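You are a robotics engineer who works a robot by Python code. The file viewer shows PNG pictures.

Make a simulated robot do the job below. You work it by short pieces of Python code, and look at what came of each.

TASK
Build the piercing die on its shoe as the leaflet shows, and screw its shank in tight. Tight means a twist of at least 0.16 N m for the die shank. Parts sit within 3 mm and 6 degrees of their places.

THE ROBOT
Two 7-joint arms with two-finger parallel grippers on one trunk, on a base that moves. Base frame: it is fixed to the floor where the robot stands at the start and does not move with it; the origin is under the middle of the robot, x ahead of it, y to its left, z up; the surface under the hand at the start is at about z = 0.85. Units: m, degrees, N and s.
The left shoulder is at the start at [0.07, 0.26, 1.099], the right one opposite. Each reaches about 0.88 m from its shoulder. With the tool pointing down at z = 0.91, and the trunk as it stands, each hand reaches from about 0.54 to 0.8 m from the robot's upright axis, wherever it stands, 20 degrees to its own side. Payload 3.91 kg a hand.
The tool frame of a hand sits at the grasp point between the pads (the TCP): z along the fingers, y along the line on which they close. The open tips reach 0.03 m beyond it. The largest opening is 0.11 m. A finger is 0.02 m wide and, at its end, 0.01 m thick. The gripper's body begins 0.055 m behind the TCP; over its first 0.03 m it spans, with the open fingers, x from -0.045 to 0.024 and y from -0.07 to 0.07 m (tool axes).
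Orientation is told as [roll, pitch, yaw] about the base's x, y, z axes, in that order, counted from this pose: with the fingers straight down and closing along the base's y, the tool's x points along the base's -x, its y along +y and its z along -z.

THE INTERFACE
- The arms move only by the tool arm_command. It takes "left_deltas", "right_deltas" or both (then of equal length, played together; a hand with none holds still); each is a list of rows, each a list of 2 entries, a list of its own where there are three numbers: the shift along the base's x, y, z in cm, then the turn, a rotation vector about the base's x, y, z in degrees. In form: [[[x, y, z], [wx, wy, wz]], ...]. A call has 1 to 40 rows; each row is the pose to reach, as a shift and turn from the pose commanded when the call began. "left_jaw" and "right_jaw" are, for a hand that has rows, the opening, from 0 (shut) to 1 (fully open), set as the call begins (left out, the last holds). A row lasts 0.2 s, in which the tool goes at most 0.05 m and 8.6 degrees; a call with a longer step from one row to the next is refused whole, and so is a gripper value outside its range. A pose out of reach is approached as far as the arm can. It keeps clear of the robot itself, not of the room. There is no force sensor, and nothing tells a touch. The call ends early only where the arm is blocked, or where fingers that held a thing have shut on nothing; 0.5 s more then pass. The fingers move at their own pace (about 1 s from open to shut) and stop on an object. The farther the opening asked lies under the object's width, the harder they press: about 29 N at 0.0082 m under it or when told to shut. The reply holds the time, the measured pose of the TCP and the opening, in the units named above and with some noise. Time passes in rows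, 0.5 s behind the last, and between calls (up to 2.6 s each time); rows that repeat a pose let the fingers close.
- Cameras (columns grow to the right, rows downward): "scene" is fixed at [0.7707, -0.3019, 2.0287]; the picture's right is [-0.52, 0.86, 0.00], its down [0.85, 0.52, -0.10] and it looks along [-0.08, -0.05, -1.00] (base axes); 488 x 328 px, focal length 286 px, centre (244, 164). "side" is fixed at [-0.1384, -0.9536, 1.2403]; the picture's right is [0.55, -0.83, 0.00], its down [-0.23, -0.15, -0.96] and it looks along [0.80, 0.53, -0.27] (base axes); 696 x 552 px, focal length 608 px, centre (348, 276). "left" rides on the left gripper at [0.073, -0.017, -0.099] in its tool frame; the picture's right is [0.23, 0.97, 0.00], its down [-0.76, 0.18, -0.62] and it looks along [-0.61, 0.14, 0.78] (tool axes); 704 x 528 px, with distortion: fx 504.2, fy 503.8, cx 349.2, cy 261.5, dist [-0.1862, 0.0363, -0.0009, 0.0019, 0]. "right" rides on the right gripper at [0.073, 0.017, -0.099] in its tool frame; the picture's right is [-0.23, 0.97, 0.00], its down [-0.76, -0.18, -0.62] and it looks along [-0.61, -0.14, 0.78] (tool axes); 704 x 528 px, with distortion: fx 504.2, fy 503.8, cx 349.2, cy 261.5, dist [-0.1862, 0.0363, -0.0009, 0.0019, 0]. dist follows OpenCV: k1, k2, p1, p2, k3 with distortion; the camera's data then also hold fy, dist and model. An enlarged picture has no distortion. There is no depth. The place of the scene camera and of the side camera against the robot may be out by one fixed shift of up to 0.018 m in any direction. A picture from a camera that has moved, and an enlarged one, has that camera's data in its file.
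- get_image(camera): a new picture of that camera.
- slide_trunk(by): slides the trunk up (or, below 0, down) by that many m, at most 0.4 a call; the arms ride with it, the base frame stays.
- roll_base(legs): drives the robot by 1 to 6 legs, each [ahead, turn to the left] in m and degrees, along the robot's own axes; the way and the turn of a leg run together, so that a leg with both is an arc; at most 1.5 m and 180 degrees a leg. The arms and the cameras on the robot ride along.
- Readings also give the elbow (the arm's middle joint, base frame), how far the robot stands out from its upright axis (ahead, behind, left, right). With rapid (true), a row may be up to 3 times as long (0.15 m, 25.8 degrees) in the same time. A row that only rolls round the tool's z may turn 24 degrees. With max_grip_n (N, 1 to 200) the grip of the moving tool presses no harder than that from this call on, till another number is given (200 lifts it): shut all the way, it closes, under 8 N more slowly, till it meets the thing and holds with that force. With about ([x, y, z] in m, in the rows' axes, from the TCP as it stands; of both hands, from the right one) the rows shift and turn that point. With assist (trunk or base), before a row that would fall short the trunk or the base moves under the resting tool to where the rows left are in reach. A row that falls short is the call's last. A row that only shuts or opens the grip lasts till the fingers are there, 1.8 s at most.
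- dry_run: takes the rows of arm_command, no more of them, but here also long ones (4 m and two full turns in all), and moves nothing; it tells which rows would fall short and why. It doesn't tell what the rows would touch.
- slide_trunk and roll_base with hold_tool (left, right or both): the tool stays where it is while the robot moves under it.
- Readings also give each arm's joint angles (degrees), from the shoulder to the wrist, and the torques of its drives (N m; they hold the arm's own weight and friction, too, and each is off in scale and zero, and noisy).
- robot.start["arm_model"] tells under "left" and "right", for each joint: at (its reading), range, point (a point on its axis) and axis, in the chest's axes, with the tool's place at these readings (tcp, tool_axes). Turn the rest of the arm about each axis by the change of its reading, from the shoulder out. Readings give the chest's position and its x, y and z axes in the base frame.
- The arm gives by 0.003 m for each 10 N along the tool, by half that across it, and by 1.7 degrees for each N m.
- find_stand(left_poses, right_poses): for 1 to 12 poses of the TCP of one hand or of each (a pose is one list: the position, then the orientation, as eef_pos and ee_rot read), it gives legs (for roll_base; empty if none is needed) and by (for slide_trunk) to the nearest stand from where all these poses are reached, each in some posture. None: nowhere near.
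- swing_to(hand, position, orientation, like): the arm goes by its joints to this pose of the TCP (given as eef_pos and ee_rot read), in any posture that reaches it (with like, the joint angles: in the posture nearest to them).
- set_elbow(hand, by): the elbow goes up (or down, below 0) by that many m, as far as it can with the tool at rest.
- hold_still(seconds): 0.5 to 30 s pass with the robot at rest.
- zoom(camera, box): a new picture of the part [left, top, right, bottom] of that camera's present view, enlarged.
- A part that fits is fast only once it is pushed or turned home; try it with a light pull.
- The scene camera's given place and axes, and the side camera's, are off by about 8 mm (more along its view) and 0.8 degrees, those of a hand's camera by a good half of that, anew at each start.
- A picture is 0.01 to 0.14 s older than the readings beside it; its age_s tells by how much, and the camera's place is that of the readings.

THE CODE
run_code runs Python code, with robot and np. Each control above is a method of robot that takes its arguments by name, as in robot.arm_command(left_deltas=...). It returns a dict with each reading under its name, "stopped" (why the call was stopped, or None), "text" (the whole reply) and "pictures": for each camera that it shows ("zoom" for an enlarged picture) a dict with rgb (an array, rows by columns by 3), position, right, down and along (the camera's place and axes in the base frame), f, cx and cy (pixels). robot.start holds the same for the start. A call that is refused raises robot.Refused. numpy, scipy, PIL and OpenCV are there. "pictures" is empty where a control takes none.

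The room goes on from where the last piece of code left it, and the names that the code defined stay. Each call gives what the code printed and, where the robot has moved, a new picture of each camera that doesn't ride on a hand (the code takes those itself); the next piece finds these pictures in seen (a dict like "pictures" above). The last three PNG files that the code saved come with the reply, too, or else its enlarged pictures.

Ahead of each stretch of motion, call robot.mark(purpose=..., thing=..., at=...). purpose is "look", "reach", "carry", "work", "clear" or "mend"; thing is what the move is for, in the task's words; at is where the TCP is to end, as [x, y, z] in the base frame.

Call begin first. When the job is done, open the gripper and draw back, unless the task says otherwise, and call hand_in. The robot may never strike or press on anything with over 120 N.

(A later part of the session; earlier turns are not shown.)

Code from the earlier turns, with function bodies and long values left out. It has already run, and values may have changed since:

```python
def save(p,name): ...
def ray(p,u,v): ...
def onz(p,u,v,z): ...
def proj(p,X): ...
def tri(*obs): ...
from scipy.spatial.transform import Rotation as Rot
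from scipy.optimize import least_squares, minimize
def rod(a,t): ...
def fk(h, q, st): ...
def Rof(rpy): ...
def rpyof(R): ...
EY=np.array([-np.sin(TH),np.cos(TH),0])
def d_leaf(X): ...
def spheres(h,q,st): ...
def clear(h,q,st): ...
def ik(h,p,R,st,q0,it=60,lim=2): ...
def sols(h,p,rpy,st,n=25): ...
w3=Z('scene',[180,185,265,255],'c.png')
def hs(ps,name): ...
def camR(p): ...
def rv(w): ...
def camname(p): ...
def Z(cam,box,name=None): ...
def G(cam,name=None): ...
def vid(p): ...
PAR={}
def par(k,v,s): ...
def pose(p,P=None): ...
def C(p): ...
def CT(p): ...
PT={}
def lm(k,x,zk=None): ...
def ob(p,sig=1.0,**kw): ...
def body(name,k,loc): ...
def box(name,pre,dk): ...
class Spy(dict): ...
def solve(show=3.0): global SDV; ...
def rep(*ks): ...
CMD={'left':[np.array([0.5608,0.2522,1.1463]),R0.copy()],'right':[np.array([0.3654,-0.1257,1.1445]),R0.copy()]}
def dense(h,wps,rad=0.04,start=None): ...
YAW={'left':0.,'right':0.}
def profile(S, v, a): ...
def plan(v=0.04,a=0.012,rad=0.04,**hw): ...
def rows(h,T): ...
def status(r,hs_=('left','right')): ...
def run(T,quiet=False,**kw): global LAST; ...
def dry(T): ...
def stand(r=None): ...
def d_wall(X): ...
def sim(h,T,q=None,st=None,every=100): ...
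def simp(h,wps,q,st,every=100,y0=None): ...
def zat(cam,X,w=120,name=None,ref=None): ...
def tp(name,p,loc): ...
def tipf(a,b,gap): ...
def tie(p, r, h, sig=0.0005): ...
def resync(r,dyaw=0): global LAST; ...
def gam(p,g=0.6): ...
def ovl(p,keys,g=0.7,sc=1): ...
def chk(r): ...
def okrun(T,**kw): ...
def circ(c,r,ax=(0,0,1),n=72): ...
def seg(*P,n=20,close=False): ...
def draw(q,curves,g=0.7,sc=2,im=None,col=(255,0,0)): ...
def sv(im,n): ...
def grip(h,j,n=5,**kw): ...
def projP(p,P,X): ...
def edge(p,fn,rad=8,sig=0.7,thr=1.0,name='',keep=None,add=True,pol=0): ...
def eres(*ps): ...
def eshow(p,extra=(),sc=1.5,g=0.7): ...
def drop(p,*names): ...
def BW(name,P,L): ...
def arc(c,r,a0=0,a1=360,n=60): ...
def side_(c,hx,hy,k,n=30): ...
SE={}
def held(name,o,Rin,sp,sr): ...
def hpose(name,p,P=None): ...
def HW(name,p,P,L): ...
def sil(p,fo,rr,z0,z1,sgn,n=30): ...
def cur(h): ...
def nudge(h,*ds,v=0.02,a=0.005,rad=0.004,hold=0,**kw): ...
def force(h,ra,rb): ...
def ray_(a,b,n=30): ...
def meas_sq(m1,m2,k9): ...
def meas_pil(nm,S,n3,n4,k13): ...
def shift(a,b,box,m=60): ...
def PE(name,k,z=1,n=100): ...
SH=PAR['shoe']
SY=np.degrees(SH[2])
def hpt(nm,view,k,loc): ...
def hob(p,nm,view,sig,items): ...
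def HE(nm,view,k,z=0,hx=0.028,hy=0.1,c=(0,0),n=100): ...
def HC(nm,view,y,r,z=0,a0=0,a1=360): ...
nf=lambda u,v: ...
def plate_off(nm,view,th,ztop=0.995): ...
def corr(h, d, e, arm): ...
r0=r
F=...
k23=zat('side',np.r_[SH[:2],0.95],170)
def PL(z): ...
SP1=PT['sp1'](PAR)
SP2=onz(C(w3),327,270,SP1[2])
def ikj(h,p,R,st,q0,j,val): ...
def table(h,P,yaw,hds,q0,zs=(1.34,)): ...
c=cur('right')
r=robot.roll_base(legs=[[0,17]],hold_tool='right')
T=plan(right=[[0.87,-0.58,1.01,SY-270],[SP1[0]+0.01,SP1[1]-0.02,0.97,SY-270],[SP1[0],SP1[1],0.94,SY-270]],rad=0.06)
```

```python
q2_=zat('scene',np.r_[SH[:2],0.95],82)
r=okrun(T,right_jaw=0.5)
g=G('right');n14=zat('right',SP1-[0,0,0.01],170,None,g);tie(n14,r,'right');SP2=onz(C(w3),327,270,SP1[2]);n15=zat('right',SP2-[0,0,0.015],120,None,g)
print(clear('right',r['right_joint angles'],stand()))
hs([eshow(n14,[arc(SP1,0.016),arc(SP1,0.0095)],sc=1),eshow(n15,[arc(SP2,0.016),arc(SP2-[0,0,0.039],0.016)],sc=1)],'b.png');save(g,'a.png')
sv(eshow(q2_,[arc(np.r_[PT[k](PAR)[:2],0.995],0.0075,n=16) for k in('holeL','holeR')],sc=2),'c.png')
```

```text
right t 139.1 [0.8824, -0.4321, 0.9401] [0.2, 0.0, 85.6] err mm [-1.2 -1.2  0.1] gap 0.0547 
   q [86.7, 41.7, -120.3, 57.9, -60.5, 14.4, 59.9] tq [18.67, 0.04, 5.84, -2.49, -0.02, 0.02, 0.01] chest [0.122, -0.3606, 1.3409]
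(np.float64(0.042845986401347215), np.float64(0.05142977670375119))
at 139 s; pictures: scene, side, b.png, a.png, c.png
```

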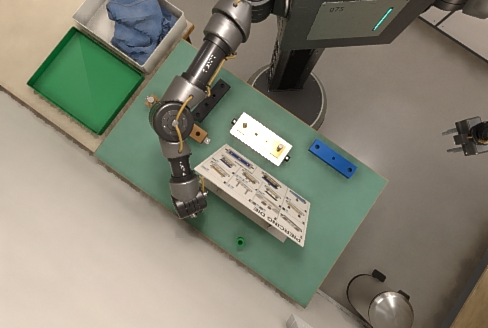

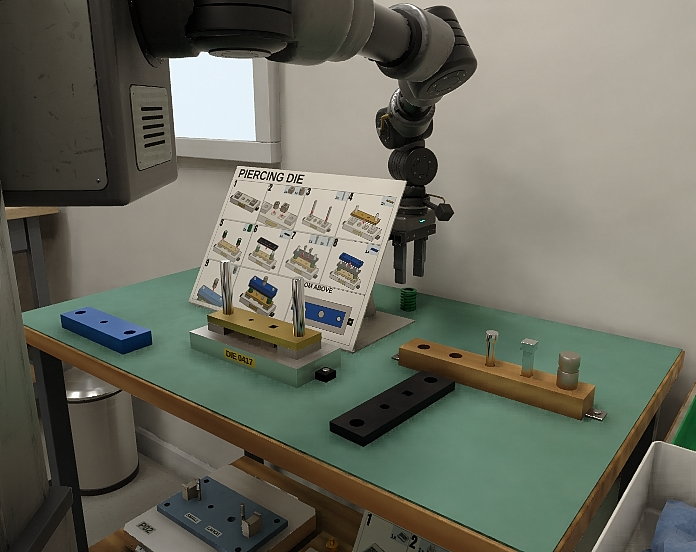

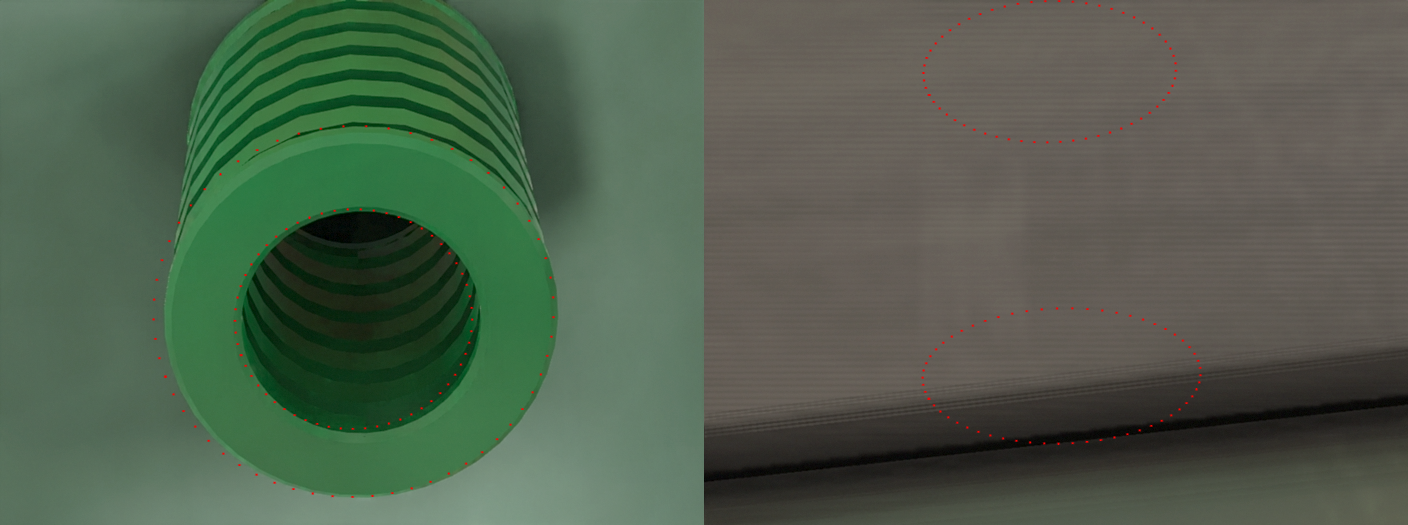

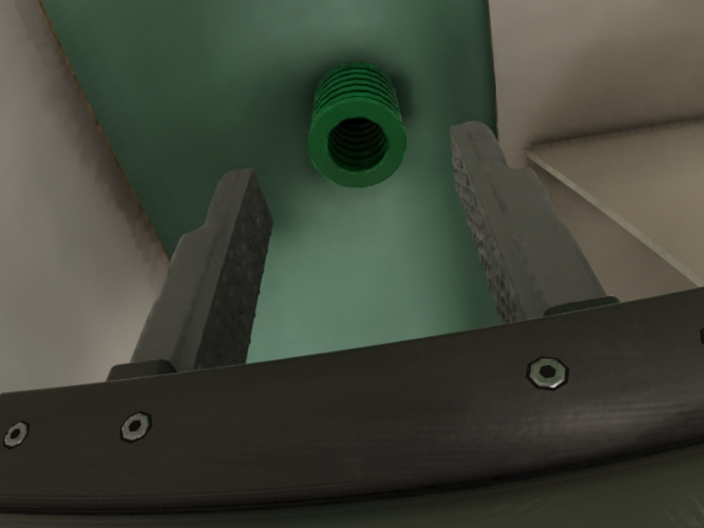

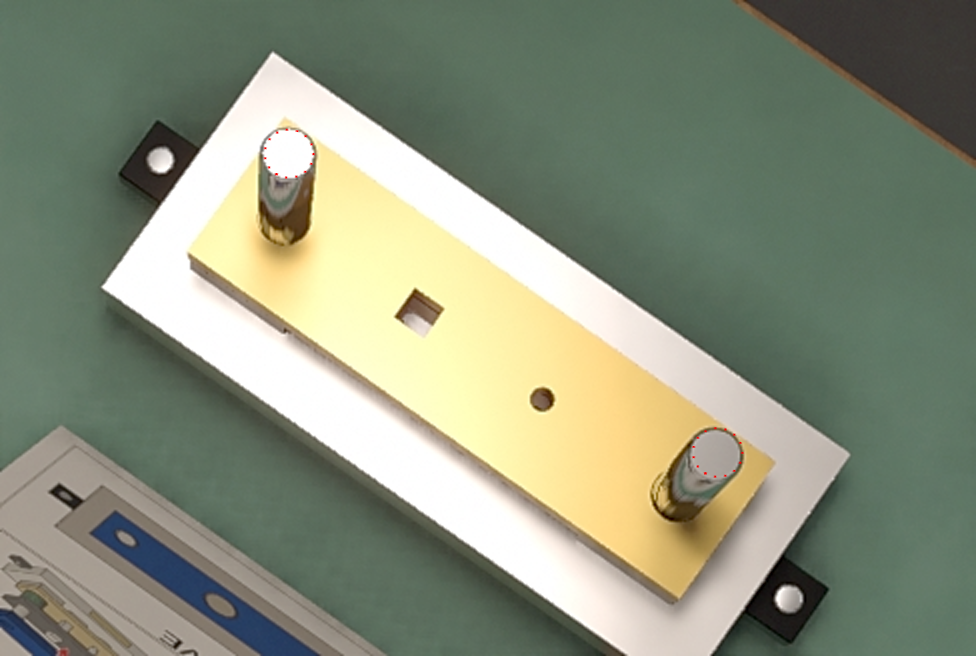

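```python
ob(n14,1.5,sp1=(360.5,322));solve();SP1=PT['sp1'](PAR);t,R=pose(n14)[2];d=(np.r_[SP1[:2],0.900]-t)*1000;print(d)
r=nudge('right',[d[0],d[1],d[2]/2],d,a=0.007)
r=grip('right',0);print(clear('right',r['right_joint angles'],stand()))
n16=Z('right',[230,90,490,300]);tie(n16,r,'right');sv(eshow(n16,[arc(SP1,0.0153),arc(SP1,0.0102)],sc=1),'a.png')
HL=PT['holeL'](PAR);HR=PT['holeR'](PAR);c=cur('right');Y_=SY-270
T=plan(right=[[c[0]+0.003,c[1]-0.003,0.96,Y_],[0.87,-0.57,1.01,Y_],[0.73,-0.59,1.05,Y_],[0.62,-0.42,1.08,Y_+10],[HL[0],HL[1],1.085,Y_+30],[HL[0],HL[1],1.054,Y_+30]],rad=[0.03,0.06,0.06,0.08,0.02],a=0.008);dry(T);sim('right',T['right'],every=4)
```

```text
rms 0.28
[ -0.815   -0.0719 -39.0091]
right t 140.6 [0.8822, -0.4319, 0.9005] [0.2, 0.0, 85.6] err mm [-0.6 -0.9 -0.5] gap 0.0547 
   q [81.6, 39.6, -120.0, 53.0, -56.9, 14.9, 58.8] tq [19.28, 0.88, 4.85, -3.15, 0.01, -0.14, 0.04] chest [0.122, -0.3604, 1.3409]
right t 142.2 [0.8825, -0.4318, 0.9012] [0.2, 0.0, 85.6] err mm [-0.3 -0.8  0.2] gap 0.0306 
   q [81.5, 39.4, -120.1, 52.6, -56.9, 15.1, 58.7] tq [19.26, 0.48, 4.84, -2.89, 0.0, -0.07, -0.11] chest [0.1219, -0.3605, 1.3409]
(np.float64(0.036027262457666874), np.float64(0.052317127637773894))
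23 rows: every row is in reach
    3 [   0.884   -0.449    0.964    0.       0.    -274.335] [  90.   45. -120.   62.  -63.   13.   59.] [0.05 0.05]
    7 [   0.834   -0.573    1.019    0.       0.    -274.335] [ 102.   67. -121.   85.  -71.    6.   56.] [0.048 0.092]
    11 [   0.699   -0.542    1.058    0.       0.    -271.533] [ 109.   76. -117.  122.  -80.   -1.   81.] [0.032 0.228]
    15 [   0.619   -0.411    1.078    0.       0.    -262.204] [ 107.   53. -113.  136.  -76.    0.  108.] [0.074 0.228]
    19 [   0.559   -0.282    1.084    0.       0.    -246.189] [ 104.   28. -108.  130.  -73.    2.  112.] [0.14  0.237]
  end [ 100   25 -110  127  -72   -2  110] margins [ 61  48  26   8   4 100  59] clear [0.032 0.05 ] elbow [ 0.69 -0.44  1.39] bad []
at 142 s; pictures: scene, side, a.png
```

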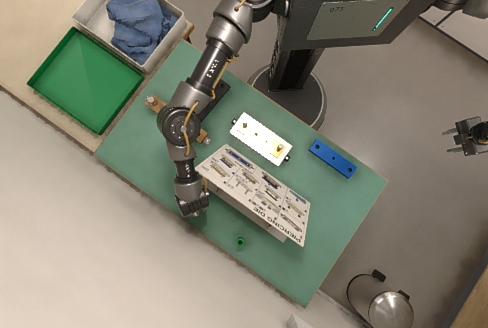

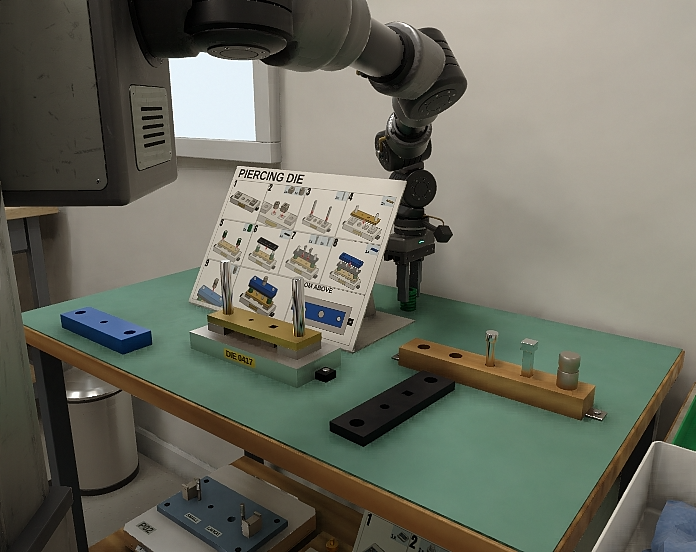

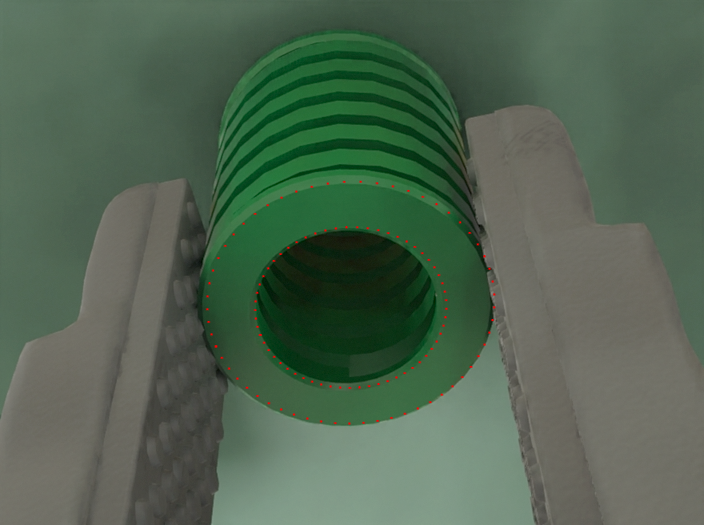

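```python
robot.mark(purpose='carry',thing='first spring',at=[round(HL[0],4),round(HL[1],4),0.957])
T=plan(right=[[c[0]+0.003,c[1]-0.003,0.96,Y_],[0.87,-0.57,1.01,Y_],[0.73,-0.59,1.05,Y_],[0.62,-0.42,1.08,Y_],[HL[0],HL[1],1.085,Y_],[HL[0],HL[1],1.055,Y_]],rad=[0.03,0.06,0.06,0.08,0.02],a=0.008)
r=okrun(T)
t,R=pose(n16)[2];o=R.T@(onz(C(n16),346,309,SP1[2])-t);print(o)
par('spd',[0.0153,0.0102,0.0158,0.0395],np.array([.0003,.0003,.0003,.001]))
def look_sp(nm,r,H):
    a=Z('right',[230,90,490,300]);b=Z('right',[100,0,610,380]);k=zat('side',np.r_[H[:2],1.01],116);tie(a,r,'right')
    X=[HC(nm,a,0,0.0153)(PAR),HC(nm,a,0,0.0158,-0.039)(PAR),arc(np.r_[H[:2],0.995],0.0075)]
    hs([eshow(a,X,sc=1),eshow(b,[SE['sh'+k_](PAR) for k_ in'fbrl']+[GE(k_)(PAR) for k_ in 'fbrl'],sc=1)],'a.png');sv(eshow(k,X,sc=1),'b.png');return a,b,k
def GE(k,z=0.012):return lambda P:BW('shoe',P,side_((0,0,P['hb'][0]+z),0.028,0.1,k,100))
held('hs1',o,Rof([0,0,-270]).T,[.0005,.0003,.0005],[.002,.006,1e-5])
n17,n18,k24=look_sp('hs1',r,HL)
```

```text
right t 147.3 [0.5532, -0.2698, 1.0558] [0.2, 0.0, 85.6] err mm [ 0.  -1.7  0.8] gap 0.0306 
   q [103.3, 23.8, -114.2, 127.6, -67.7, -1.4, 140.1] tq [16.64, -0.92, 6.71, 0.06, -0.02, -0.01, 0.01] chest [0.1218, -0.3603, 1.3406]
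[-0.0003  0.0001  0.0119]
at 147 s; pictures: scene, side, a.png, b.png
```

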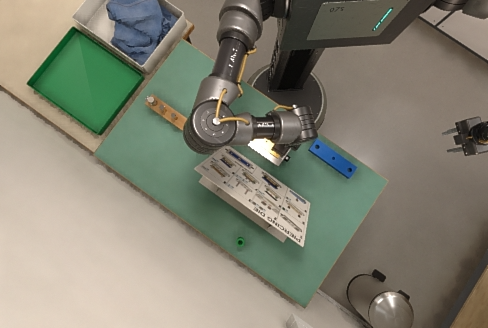

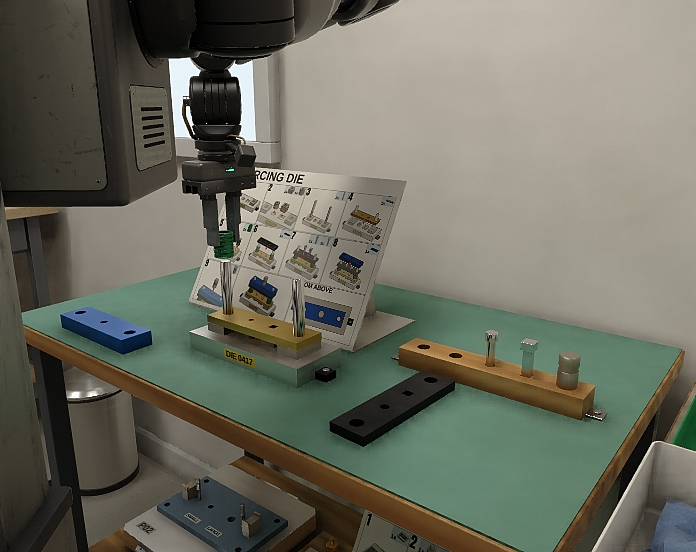

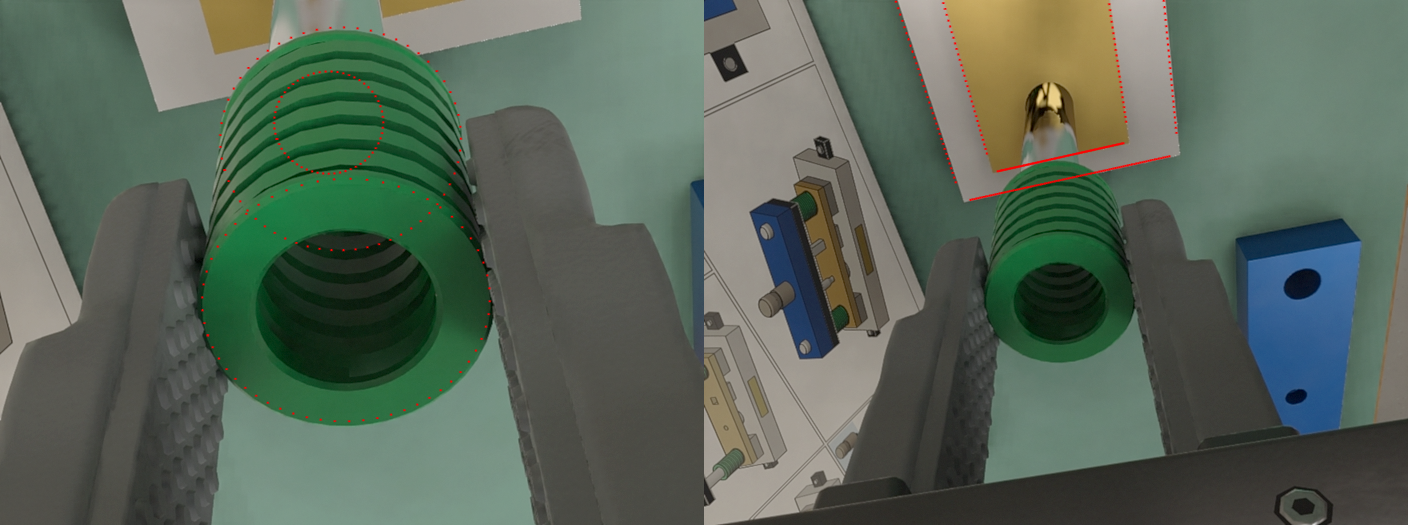

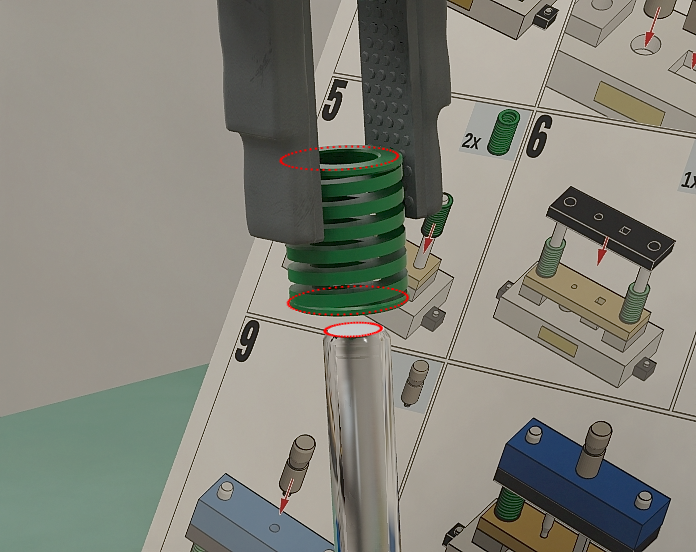

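```python
def meas_sp(nm,a,b,k,H,ends='l'):
    vis=lambda u,v:(v<200)&((u<300)|(u>400))
    for k_ in'fb'+ends:edge(b,SE['sh'+k_],4,name='sh'+k_,keep=vis)
    edge(a,lambda P:HW(nm,a,P,arc((0,0,0),P['spd'][0],20,140)),4,name='top')
    edge(a,lambda P:HW(nm,a,P,arc((0,0,-0.0006),P['spd'][1]-0.0006,0,160)),4,name='in')
    edge(k,lambda P:HW(nm,a,P,arc((0,0,-P['spd'][3]),0.0155,140,310)),3,name='bot')
    solve();eres(a,b,k);rep(nm,'spd',vid(a))
    t,R=hpose(nm,a);d=(t-0.04*R[:,2]-np.r_[H[:2],0.995])*1000;e=np.degrees(np.cross([0,0,1],R[:,2]));print(d,e);return d,e
ob(n18,1,blueR=(598.5,284),blueC=(592,396.5),blue_fr=(657,241),blue_br=(544,261))
d,e=meas_sp('hs1',n17,n18,k24,HL)
hs([eshow(n17,sc=1),eshow(k24,sc=2)[250:775,450:1000]],'a.png')
assert np.abs(d[:2]).max()<2.5
s,o=corr('right',d,e,[0,0,-0.052]);r0=r
r=nudge('right',[s[0],s[1],-5,*o],[s[0],s[1],s[2]-6,*o],v=0.005,a=0.003);F=force('right',r0,r);print(F)
k25=zat('side',np.r_[HL[:2],1.0],116,'b.png')
```

```text
rms 0.28
[('shf', 23, 0.3), ('shb', 33, 0.1), ('shl', 49, 0.4), ('top', 57, 0.5), ('in', 60, 0.3), ('bot', 60, 0.3)]
hs1 [-0.5 -0.  -0.  -0.3 -1.7 -0. ] +- [0.3 0.1 0.4 2.  5.5 0. ]
spd [15.4 10.3 15.8 40.3] +- [0.1 0.1 0.3 0.4]
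v_0.5292_-0.3401_1.1532 [ 0.7 -0.6  0.5  0.3  0.4 -0.1] +- [0.2 0.3 0.3 0.7 0.7 0.8]
[-1.0148 -0.4436  8.1933] [ 0.0504  0.1237 -0.    ]
right t 148.4 [0.5544, -0.2686, 1.0415] [0.1, -0.1, 85.4] err mm [ 0.3 -1.   0.7] gap 0.0306 
   q [101.4, 23.6, -114.9, 126.3, -67.4, -3.1, 139.0] tq [16.52, -1.51, 6.58, 0.38, -0.02, -0.22, -0.04] chest [0.1222, -0.3606, 1.3406]
[-0.2 -0.4  1. ]
at 148 s; pictures: scene, side, a.png, b.png
```

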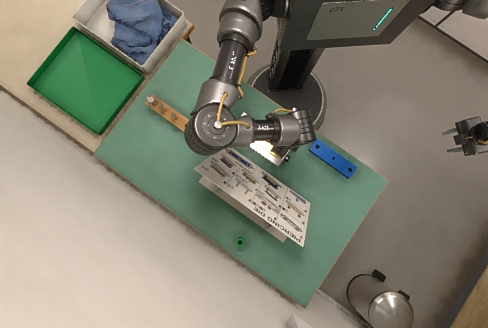

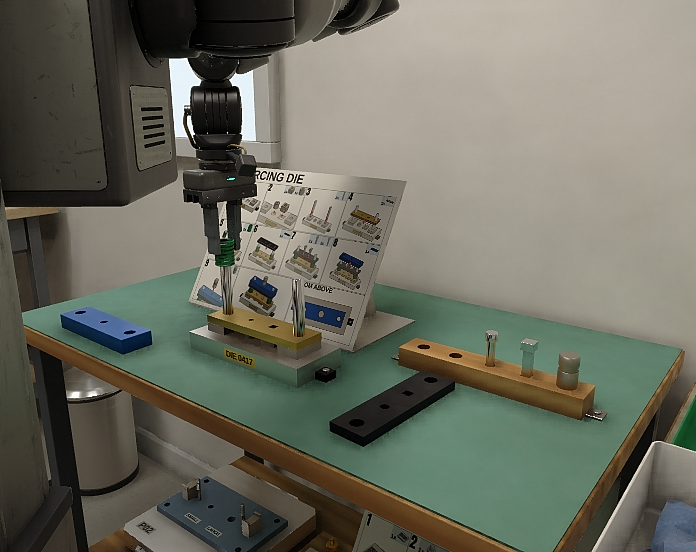

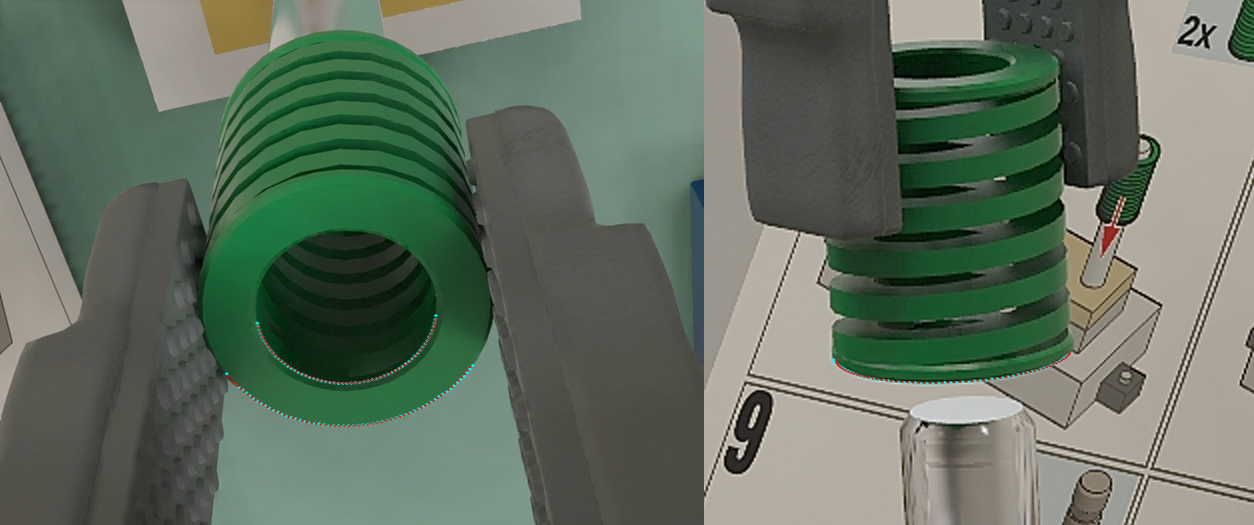

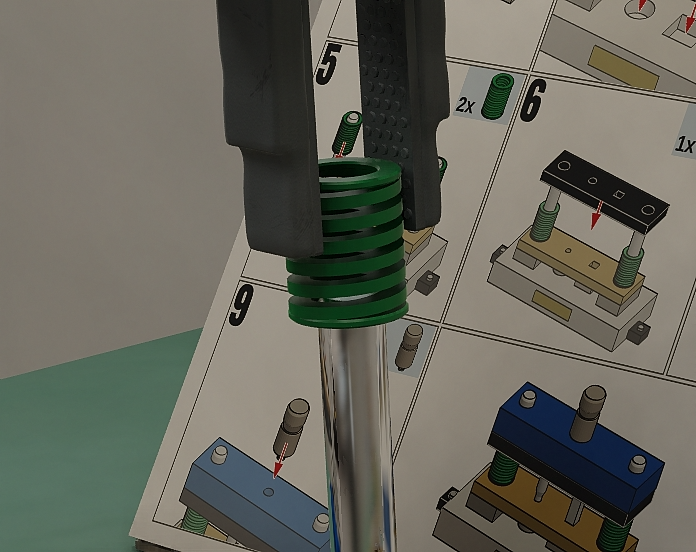

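```python
r=nudge('right',[0,0,-85.5],v=0.016,a=0.005);print(force('right',r0,r))
k25=zat('side',np.r_[HL[:2],0.95],130);sv(eshow(k25,[arc(np.r_[HL[:2],0.9055],0.0155)],sc=1),'a.png')
c=cur('right')
T=plan(right=[[c[0],c[1],1.075,Y_],[0.78,-0.60,1.19,Y_-30]],rad=0.035,a=0.01);dry(T);q=sim('right',T['right'])
st=stand();st[2]=68;print(fk('right',q,st)[0]);SP2=onz(C(w3),327,270,SP1[2]);print(SP2)
q=simp('right',[[0.915,-0.21,1.19,Y_],[0.925,-0.21,1.05,Y_],[SP2[0],SP2[1],0.9,Y_]],q,st,2)
```

```text
right t 150.6 [0.5551, -0.2682, 0.9568] [0.1, 0.1, 85.8] err mm [ 1.  -0.6  1.5] gap 0.0306 
   q [90.8, 22.1, -119.6, 118.6, -63.5, -12.8, 132.4] tq [15.39, -1.0, 6.03, 1.18, 0.3, -0.02, 0.01] chest [0.1207, -0.3618, 1.3417]
[ 1.5 -0.1  2.8]
17 rows: right hand would fall short: row 15, 16, 17 (row 15: joint 3, 5 at its end (1 is at the shoulder); short by 0.01 m and 1.0 degrees; another posture of the arm reaches the last pose; with assist the robot looks for a place from which the rows are in reach)
  end [ 146   68 -147  100  -83   17   93] margins [23 45  0 12  0 98 32] clear [0.044 0.128] elbow [ 0.61 -0.76  1.46] bad [14, 15, 16]
[ 0.8026 -0.1869  1.1813]
[ 0.9405 -0.2095  0.8887]
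    1 [   0.83    -0.193    1.183    0.024   -0.493 -271.97 ] [ 144.   68. -147.   93.  -84.   18.   87.] [0.038 0.122]
    3 [   0.898   -0.206    1.184    0.005   -0.099 -273.861] [ 138.   65. -147.   73.  -84.   21.   72.] [0.06  0.053]
    5 [   0.92    -0.21     1.114    0.       0.    -274.335] [ 127.   66. -146.   69.  -75.   21.   71.] [0.066 0.031]
    7 [   0.927   -0.21     1.036    0.       0.    -274.335] [ 114.   66. -145.   67.  -63.   21.   73.] [0.051 0.025]
    9 [   0.934   -0.21     0.959    0.       0.    -274.335] [  98.   63. -143.   60.  -50.   24.   77.] [0.08  0.017]
    11 [   0.94    -0.21     0.908    0.       0.    -274.335] [  86.   59. -141.   52.  -42.   28.   79.] [0.054 0.012]
  end [  85   59 -141   51  -40   29   79] margins [24 79  0 46  0 86 81] clear [0.038 0.011] elbow [ 0.76 -0.32  1.3 ] bad [0, 1, 2, 3]
at 151 s; pictures: scene, side, a.png
```

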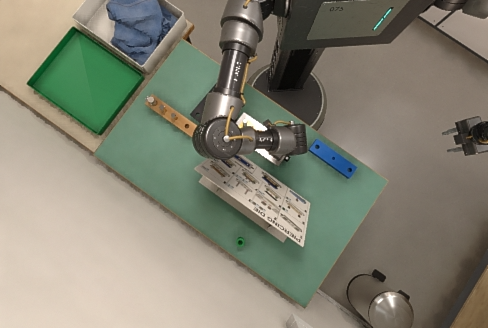

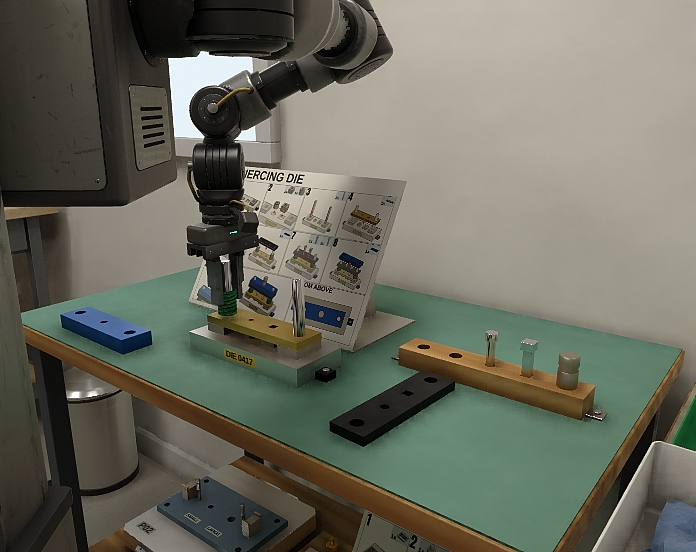

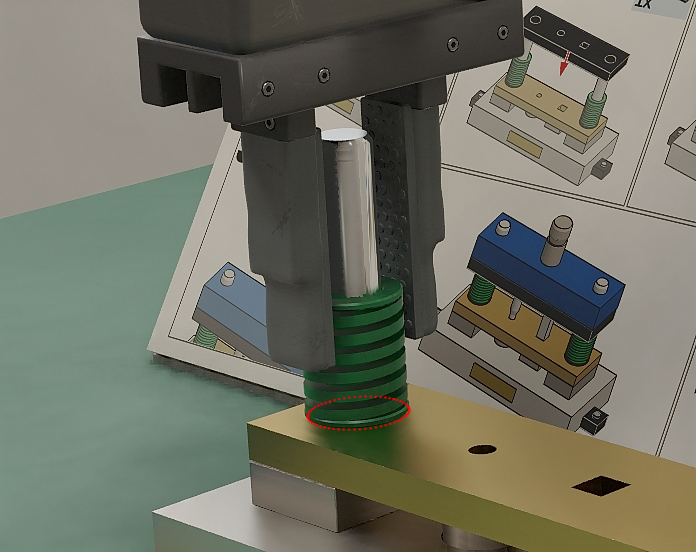

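```python
T=plan(right=[[c[0],c[1],1.075,Y_],[0.80,-0.60,1.19,-15,0,Y_-33]],rad=0.035,a=0.01);dry(T);q=sim('right',T['right'])
robot.mark(purpose='clear',thing='first spring',at=[0.554,-0.268,1.07])
r=grip('right',0.48,n=1,quiet=True);print(r['right_finger_gap'])
robot.mark(purpose='reach',thing='second spring',at=[round(SP2[0],4),round(SP2[1],4),0.901])
r=okrun(T)
r=robot.roll_base(legs=[[0,33]]);resync(r,None);YAW['right']=rpyof(CMD['right'][1])[2]-360;chk(r)
T=plan(right=[[0.91,-0.21,1.19,-12,0,Y_],[0.92,-0.21,1.06,Y_],[SP2[0]-0.003,SP2[1],0.945,Y_]],rad=0.05,a=0.008,v=0.03);dry(T);q=sim('right',T['right'],every=2)
```

```text
18 rows: right hand would fall short: row 16, 17, 18 (row 16: joint 3, 5 at its end (1 is at the shoulder); short by 0.007 m and 1.0 degrees; another posture of the arm reaches the last pose; with assist the robot looks for a place from which the rows are in reach)
  end [ 145   66 -147  106  -84    3  103] margins [ 24  45   0  11   0 102  32] clear [0.035 0.124] elbow [ 0.62 -0.74  1.47] bad [15, 16, 17]
0.0528
Traceback (most recent call last):
  File "code80", line 6, in <module>
    r=okrun(T)
  File "code31", line 4, in okrun
    if 'every row is in reach' not in t: raise RuntimeError(t)
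                                         ^^^^^^^^^^^^^^^^^^^^^
RuntimeError: right hand would fall short: row 16, 17, 18 (row 16: joint 3, 5 at its end (1 is at the shoulder); short by 0.007 m and 1.0 degrees; another posture of the arm reaches the last pose; with assist the robot looks for a place from which the rows are in reach)
at 151 s; pictures: scene, side
```

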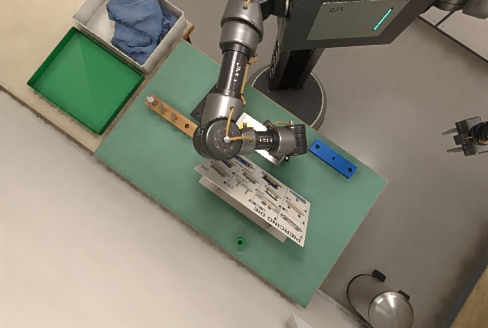

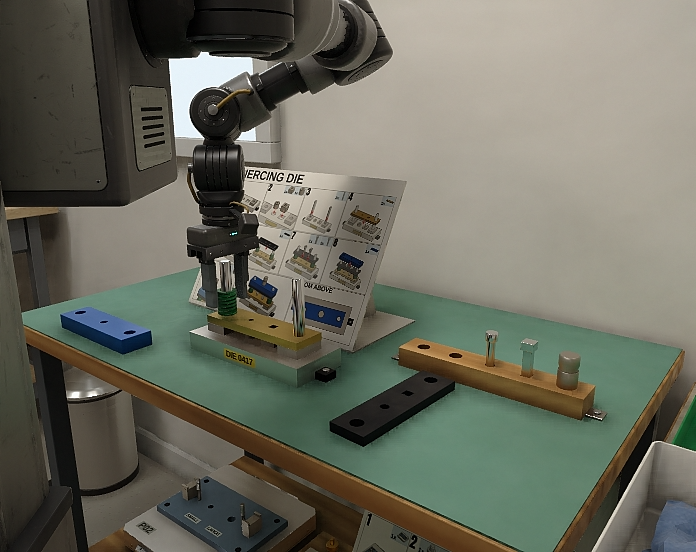

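```python
T=plan(right=[[c[0],c[1],1.075,Y_],[0.80,-0.60,1.19,0,-14,Y_-33]],rad=0.035,a=0.01);q=sim('right',T['right'])
r=okrun(T)
r=robot.roll_base(legs=[[0,33]]);resync(r,None);YAW['right']=rpyof(CMD['right'][1])[2]-360;chk(r)
T=plan(right=[[0.905,-0.2,1.19,0,-12,Y_],[0.92,-0.205,1.06,0,-4,Y_],[SP2[0]-0.003,SP2[1],0.945,Y_]],rad=0.05,a=0.008,v=0.03);dry(T);q=sim('right',T['right'],every=2)
```

```text
end [ 157   80 -147  102  -84   12   91] margins [ 13  45   0  11   0 102  32] clear [0.032 0.123] elbow [ 0.58 -0.81  1.41] bad []
right t 155.6 [0.8011, -0.6016, 1.189] [0.1, -13.9, 52.5] err mm [ 1.1 -1.6 -1. ] gap 0.0528 
   q [157.3, 79.3, -147.0, 101.6, -83.6, 12.0, 91.0] tq [7.69, -14.57, 7.98, -1.53, 0.48, -0.11, -0.03] chest [0.1206, -0.3619, 1.3418]
left t 157.8 [-0.0773, 0.1976, 1.0785] [-0.3, -0.1, -13.0] err mm [0. 0. 0.] gap 0.0499 
   q [109.8, 57.5, -118.3, 117.1, -75.0, 4.6, 66.8] tq [15.08, -2.65, 4.57, -0.44, -0.39, -0.15, -0.14] chest [0.1221, -0.363, 1.3403]
right t 157.8 [0.8227, -0.1935, 1.1902] [0.3, -13.9, 85.5] err mm [0. 0. 0.] gap 0.0528 
   q [157.1, 79.3, -146.7, 101.7, -83.6, 11.9, 91.1] tq [7.65, -14.51, 8.6, -1.49, 0.39, -0.03, -0.02] chest [0.1221, -0.363, 1.3403]
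base [0.1188, -0.3574, 67.9] [0.502, 0.284, 0.642, 0.699] {'left': np.float64(-13.0), 'right': np.float64(-274.5)}
14 rows: every row is in reach
    1 [   0.841   -0.195    1.19     0.231  -13.466 -274.462] [ 155.   78. -147.   96.  -83.   13.   87.] [0.045 0.11 ]
    3 [   0.89    -0.199    1.183    0.057  -11.909 -274.366] [ 148.   74. -147.   82.  -80.   17.   76.] [0.055 0.062]
    5 [   0.912   -0.202    1.13     0.      -8.312 -274.335] [ 136.   72. -147.   76.  -73.   18.   73.] [0.055 0.04 ]
    7 [   0.919   -0.205    1.072    0.      -4.91  -274.335] [ 124.   70. -146.   73.  -65.   19.   75.] [0.046 0.033]
    9 [   0.927   -0.207    1.013    0.      -2.38  -274.335] [ 112.   66. -146.   68.  -56.   22.   76.] [0.051 0.024]
    11 [   0.935   -0.209    0.964    0.      -0.648 -274.335] [ 100.   63. -146.   61.  -48.   25.   78.] [0.078 0.017]
    13 [   0.938   -0.21     0.945    0.       0.    -274.335] [  96.   61. -145.   58.  -46.   26.   79.] [0.076 0.014]
  end [  96   61 -145   58  -46   26   79] margins [14 68  0 44  1 89 82] clear [0.045 0.014] elbow [ 0.76 -0.33  1.34] bad []
at 158 s; pictures: scene, side
```

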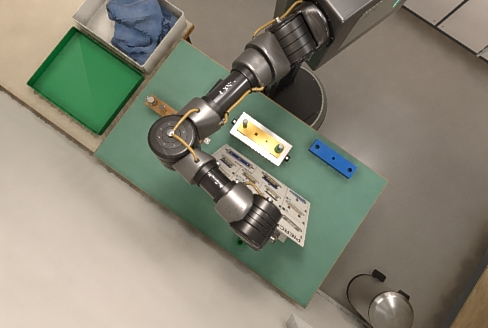

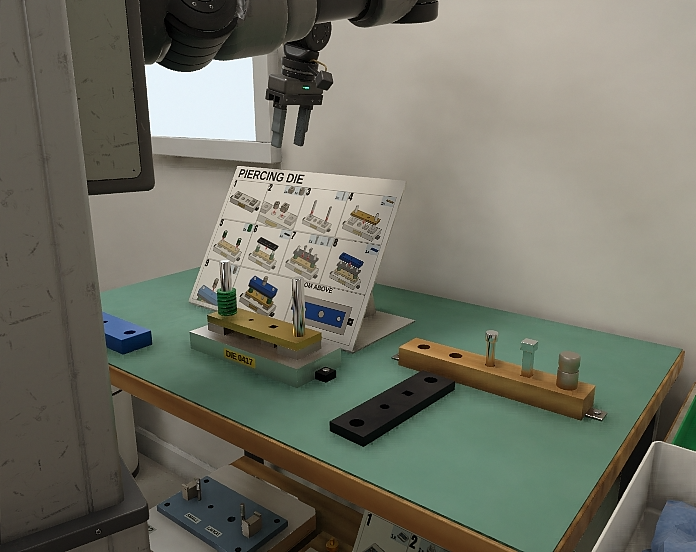

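```python
g=G('right');n19=zat('right',SP2,220,None,g);tie(n19,r,'right')
W0=np.array([1.045,0.0175,0]);wl=[seg(W0+[0,0,z]-EY*0.5,W0+[0,0,z]+EY*0.1,n=120) for z in(0.85,)]
sv(draw(C(g),wl+[arc(SP2,0.016)],sc=1.5),'a.png');sv(eshow(n19,wl+[arc(SP2,0.016)],sc=1),'b.png')
```

```text
at 158 s; pictures: a.png, b.png
```

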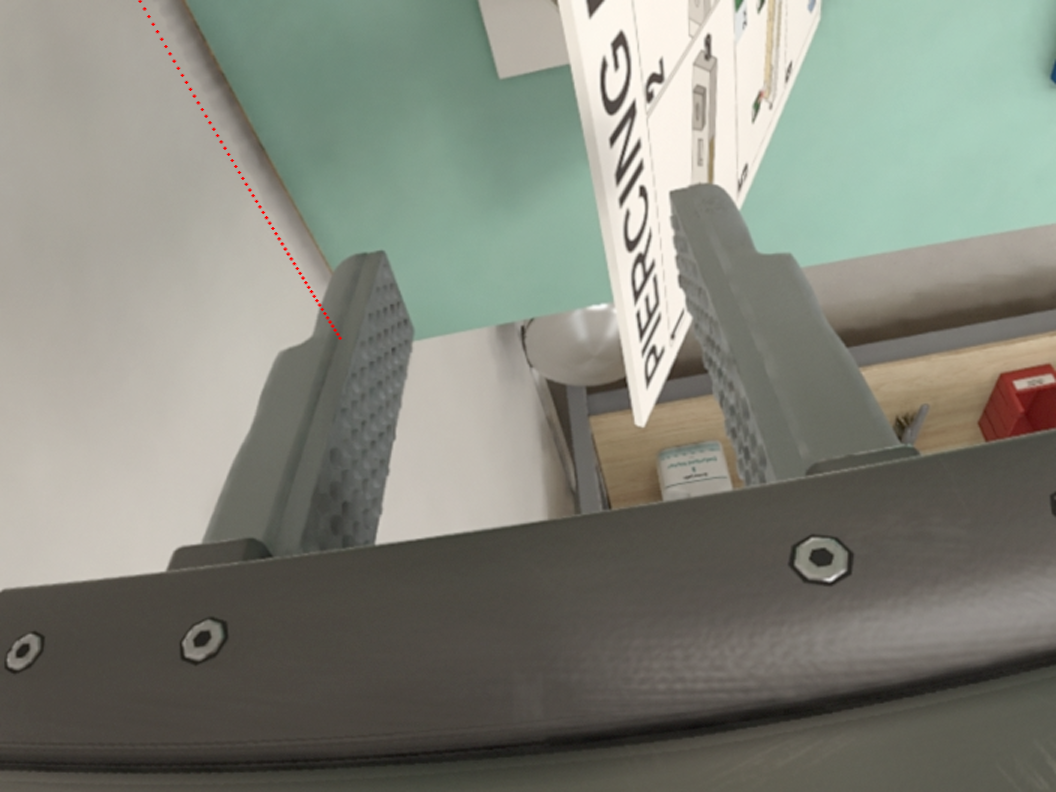

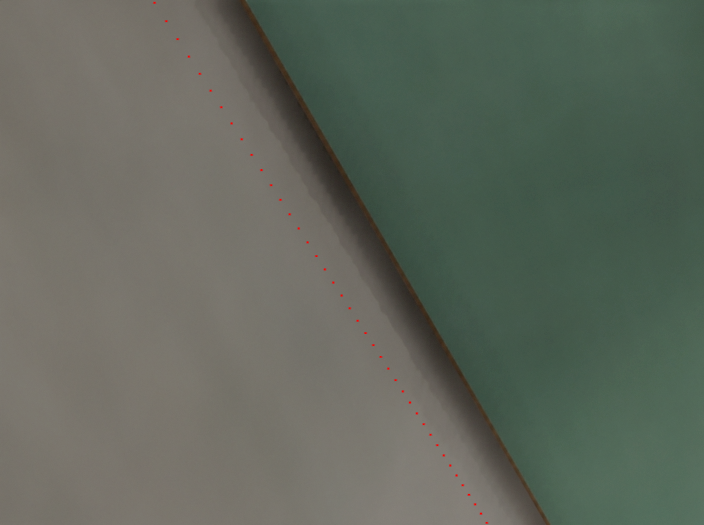

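```python
r=okrun(T);print(clear('right',r['right_joint angles'],stand()))
g=G('right');n20=zat('right',SP2-[0,0,0.01],170,None,g);tie(n20,r,'right')
sv(eshow(n20,[arc(SP2,0.0153),arc(SP2,0.0102)],sc=1),'b.png')
```

```text
right t 161.6 [0.9362, -0.2093, 0.9455] [0.1, -0.3, 85.7] err mm [-1.3  0.2  0.5] gap 0.0528 
   q [86.8, 64.1, -122.7, 54.2, -58.9, 18.8, 67.8] tq [13.08, -0.11, 4.49, -4.81, -0.05, -0.01, -0.11] chest [0.1207, -0.3616, 1.3388]
(np.float64(0.07761577944041634), np.float64(0.01600963949684272))
at 162 s; pictures: scene, side, b.png
```

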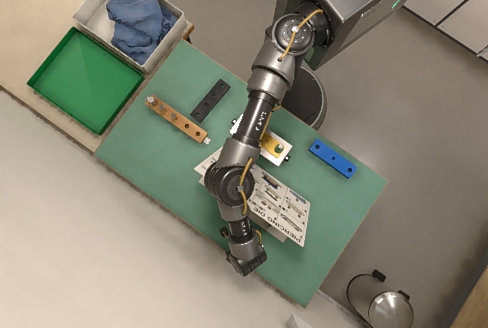

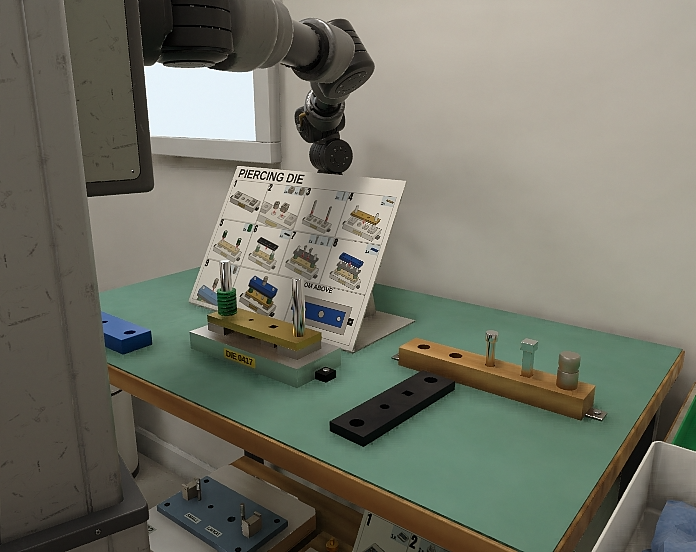

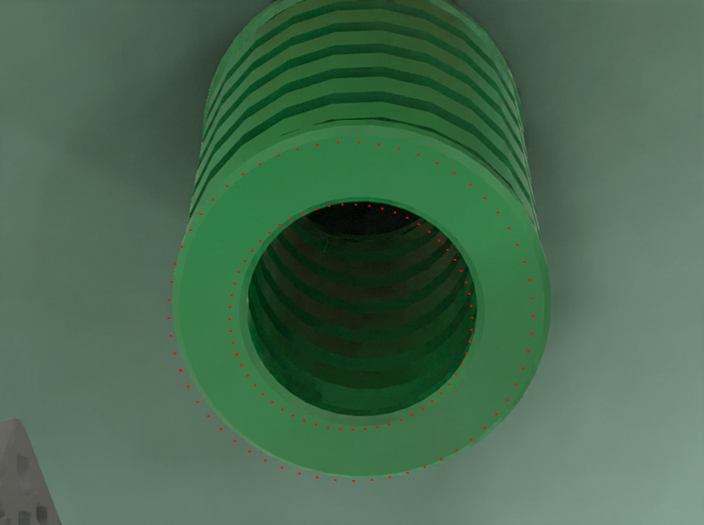

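```python
solve();SP2=onz(C(n20),362,313,SP1[2]);t,R=pose(n20)[2];d=(np.r_[SP2[:2],0.900]-t)*1000;print(d)
r=nudge('right',[d[0],d[1],d[2]/2],d,a=0.007)
r=grip('right',0);print(clear('right',r['right_joint angles'],stand()))
n21=Z('right',[230,90,490,300]);tie(n21,r,'right');sv(eshow(n21,[arc(SP2,0.0153),arc(SP2,0.0102)],sc=1),'a.png');print(shift(n16,n21,(240,200,450,430),30))
c=cur('right')
T=plan(right=[[c[0]-0.002,c[1],0.95,Y_],[0.92,-0.205,1.06,0,-4,Y_],[0.90,-0.18,1.205,0,-16,Y_],[0.74,-0.11,1.205,0,-16,Y_+20],[0.58,-0.05,1.12,Y_+62]],rad=0.05,a=0.008,v=0.035);dry(T);q=sim('right',T['right'],every=2)
bt=np.array([t_[:3]+Rof(t_[3:])[:,2]*0.052 for t_ in T['right']]);print((d_leaf(bt)-0.016).min())
```

```text
rms 0.28
[  3.9696  -0.2389 -44.887 ]
right t 163.0 [0.9405, -0.2088, 0.8983] [0.1, -0.2, 85.7] err mm [-1.   1.  -1.8] gap 0.0528 
   q [77.7, 59.7, -121.9, 45.9, -52.6, 23.0, 68.0] tq [13.55, 2.09, 4.02, -4.57, 0.02, -0.08, 0.01] chest [0.1207, -0.3617, 1.3388]
right t 164.6 [0.94, -0.2087, 0.8981] [0.1, -0.3, 85.7] err mm [-1.5  1.1 -2. ] gap 0.0312 
   q [77.7, 59.8, -121.7, 46.3, -52.6, 22.7, 68.1] tq [13.44, 2.04, 3.5, -4.56, -0.21, -0.02, -0.1] chest [0.1206, -0.3615, 1.3388]
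(np.float64(0.05295377060942398), np.float64(0.01269795917935623))
(array([-4.36, -5.38]), 0.95)
24 rows: every row is in reach
    1 [   0.941   -0.21     0.919    0.       0.    -274.335] [  81.   61. -122.   48.  -56.   22.   67.] [0.07  0.011]
    3 [   0.936   -0.209    0.97     0.      -0.816 -274.335] [  91.   66. -122.   56.  -63.   17.   67.] [0.076 0.016]
    5 [   0.924   -0.205    1.038    0.      -3.384 -274.335] [ 103.   71. -120.   66.  -72.   12.   67.] [0.048 0.028]
    7 [   0.914   -0.197    1.106    0.      -7.836 -274.335] [ 113.   75. -117.   71.  -81.   10.   68.] [0.061 0.039]
    9 [   0.902   -0.185    1.174    0.     -13.396 -274.085] [ 131.   75. -125.   76.  -84.   13.   71.] [0.057 0.051]
    11 [   0.852   -0.159    1.205    0.     -16.    -268.29 ] [ 140.   75. -130.   88.  -83.   15.   78.] [0.06 0.1 ]
    13 [   0.788   -0.131    1.205    0.     -16.    -260.332] [ 139.   73. -128.  101.  -80.   16.   85.] [0.062 0.161]
    15 [   0.725   -0.105    1.195    0.     -14.157 -249.919] [ 135.   68. -127.  110.  -75.   17.   88.] [0.069 0.181]
    17 [   0.675   -0.086    1.171    0.      -9.541 -237.381] [ 129.   61. -127.  114.  -71.   17.   87.] [0.1   0.191]
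    19 [   0.628   -0.068    1.145    0.      -4.784 -224.893] [ 124.   52. -126.  117.  -68.   15.   85.] [0.134 0.21 ]
    21 [   0.593   -0.055    1.127    0.      -1.305 -215.76 ] [ 121.   44. -126.  119.  -67.   13.   84.] [0.16  0.231]
    23 [   0.58    -0.05     1.12     0.       0.    -212.335] [ 119.   42. -126.  119.  -66.   12.   83.] [0.17  0.241]
  end [ 119   42 -126  119  -66   12   83] margins [30 65 16 25  0 92 84] clear [0.046 0.01 ] elbow [ 0.71 -0.23  1.47] bad []
0.0260957974953838
at 165 s; pictures: scene, side, a.png
```

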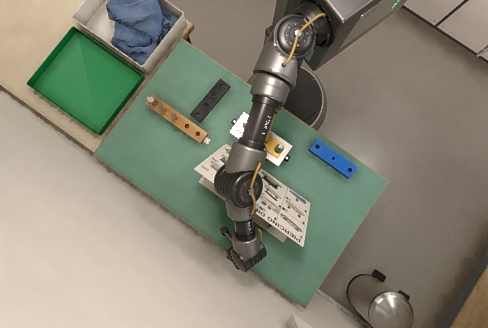

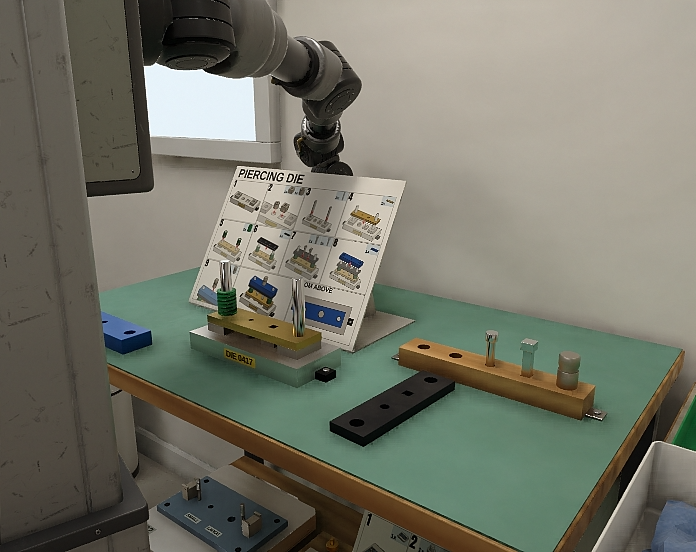

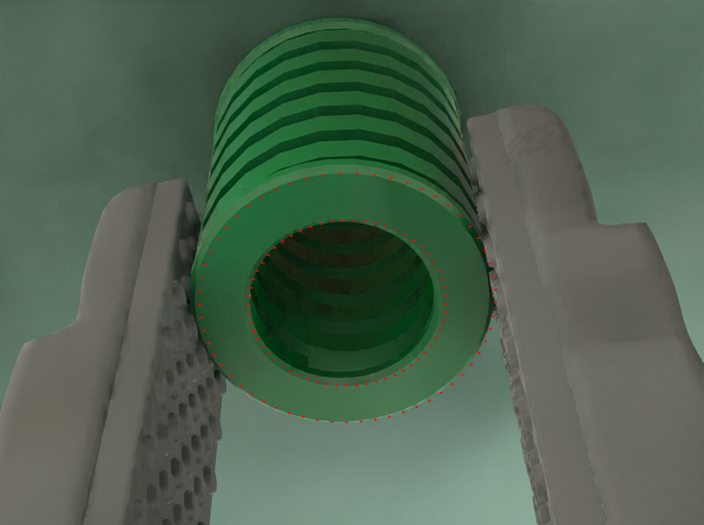

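```python
HR=PT['holeR'](PAR)
robot.mark(purpose='carry',thing='second spring',at=[round(HR[0],4),round(HR[1],4),0.955])
r=okrun(T)
r=robot.roll_base(legs=[[0,-62]]);resync(r,-62);chk(r)
T=plan(right=[[HR[0]+0.003,HR[1]-0.005,1.09,SY-180],[HR[0],HR[1],1.054,SY-180]],rad=0.02,a=0.01);sim('right',T['right'])
r=okrun(T)
t,R=pose(n21)[2];o=R.T@(onz(C(n21),341.7,303.5,SP1[2])-t);print(o)
held('hs2',o,R.T@rod([0,0,1],np.radians(SY)),[.0005,.0003,.0005],[.003,.006,1e-5])
n22,n23,k26=look_sp('hs2',r,HR)
```

```text
right t 169.7 [0.5784, -0.0486, 1.1202] [0.0, 0.0, 147.8] err mm [-1.6  1.4  0.2] gap 0.0312 
   q [116.8, 42.3, -121.8, 119.2, -69.2, 10.8, 83.4] tq [15.92, -3.8, 7.61, -2.53, 0.09, -0.14, -0.1] chest [0.1194, -0.3622, 1.342]
left t 173.1 [0.5236, 0.076, 1.0787] [-0.3, -0.3, -75.2] err mm [0. 0. 0.] gap 0.0499 
   q [109.7, 57.6, -118.2, 117.2, -75.1, 4.5, 66.8] tq [15.6, -2.38, 4.56, -0.09, -0.13, -0.14, -0.16] chest [0.1198, -0.3622, 1.342]
right t 173.1 [0.6123, -0.6189, 1.1212] [0.0, -0.1, 85.4] err mm [0. 0. 0.] gap 0.0312 
   q [116.8, 42.3, -121.7, 119.1, -69.2, 10.8, 83.5] tq [15.64, -3.76, 7.57, -2.12, -0.08, -0.13, -0.01] chest [0.1198, -0.3622, 1.342]
base [0.1236, -0.3617, 5.5] [0.523, 0.284, 0.644, 0.573] {'left': np.float64(-75.2), 'right': np.float64(-274.6)}
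  end [ 106   12 -118  121  -61    1   26] margins [ 53  35  25  20  15 104  89] clear [0.129 0.31 ] elbow [ 0.58 -0.63  1.43] bad []
right t 177.5 [0.5396, -0.4277, 1.0544] [-0.1, 0.0, 175.9] err mm [-1.5 -0.1  0.4] gap 0.0312 
   q [105.5, 12.2, -117.1, 122.1, -62.0, 0.8, 26.2] tq [17.62, 0.54, 7.28, -0.37, -0.15, -0.15, -0.01] chest [0.1198, -0.3625, 1.3422]
[0.0024 0.0001 0.009 ]
at 178 s; pictures: scene, side, a.png, b.png
```

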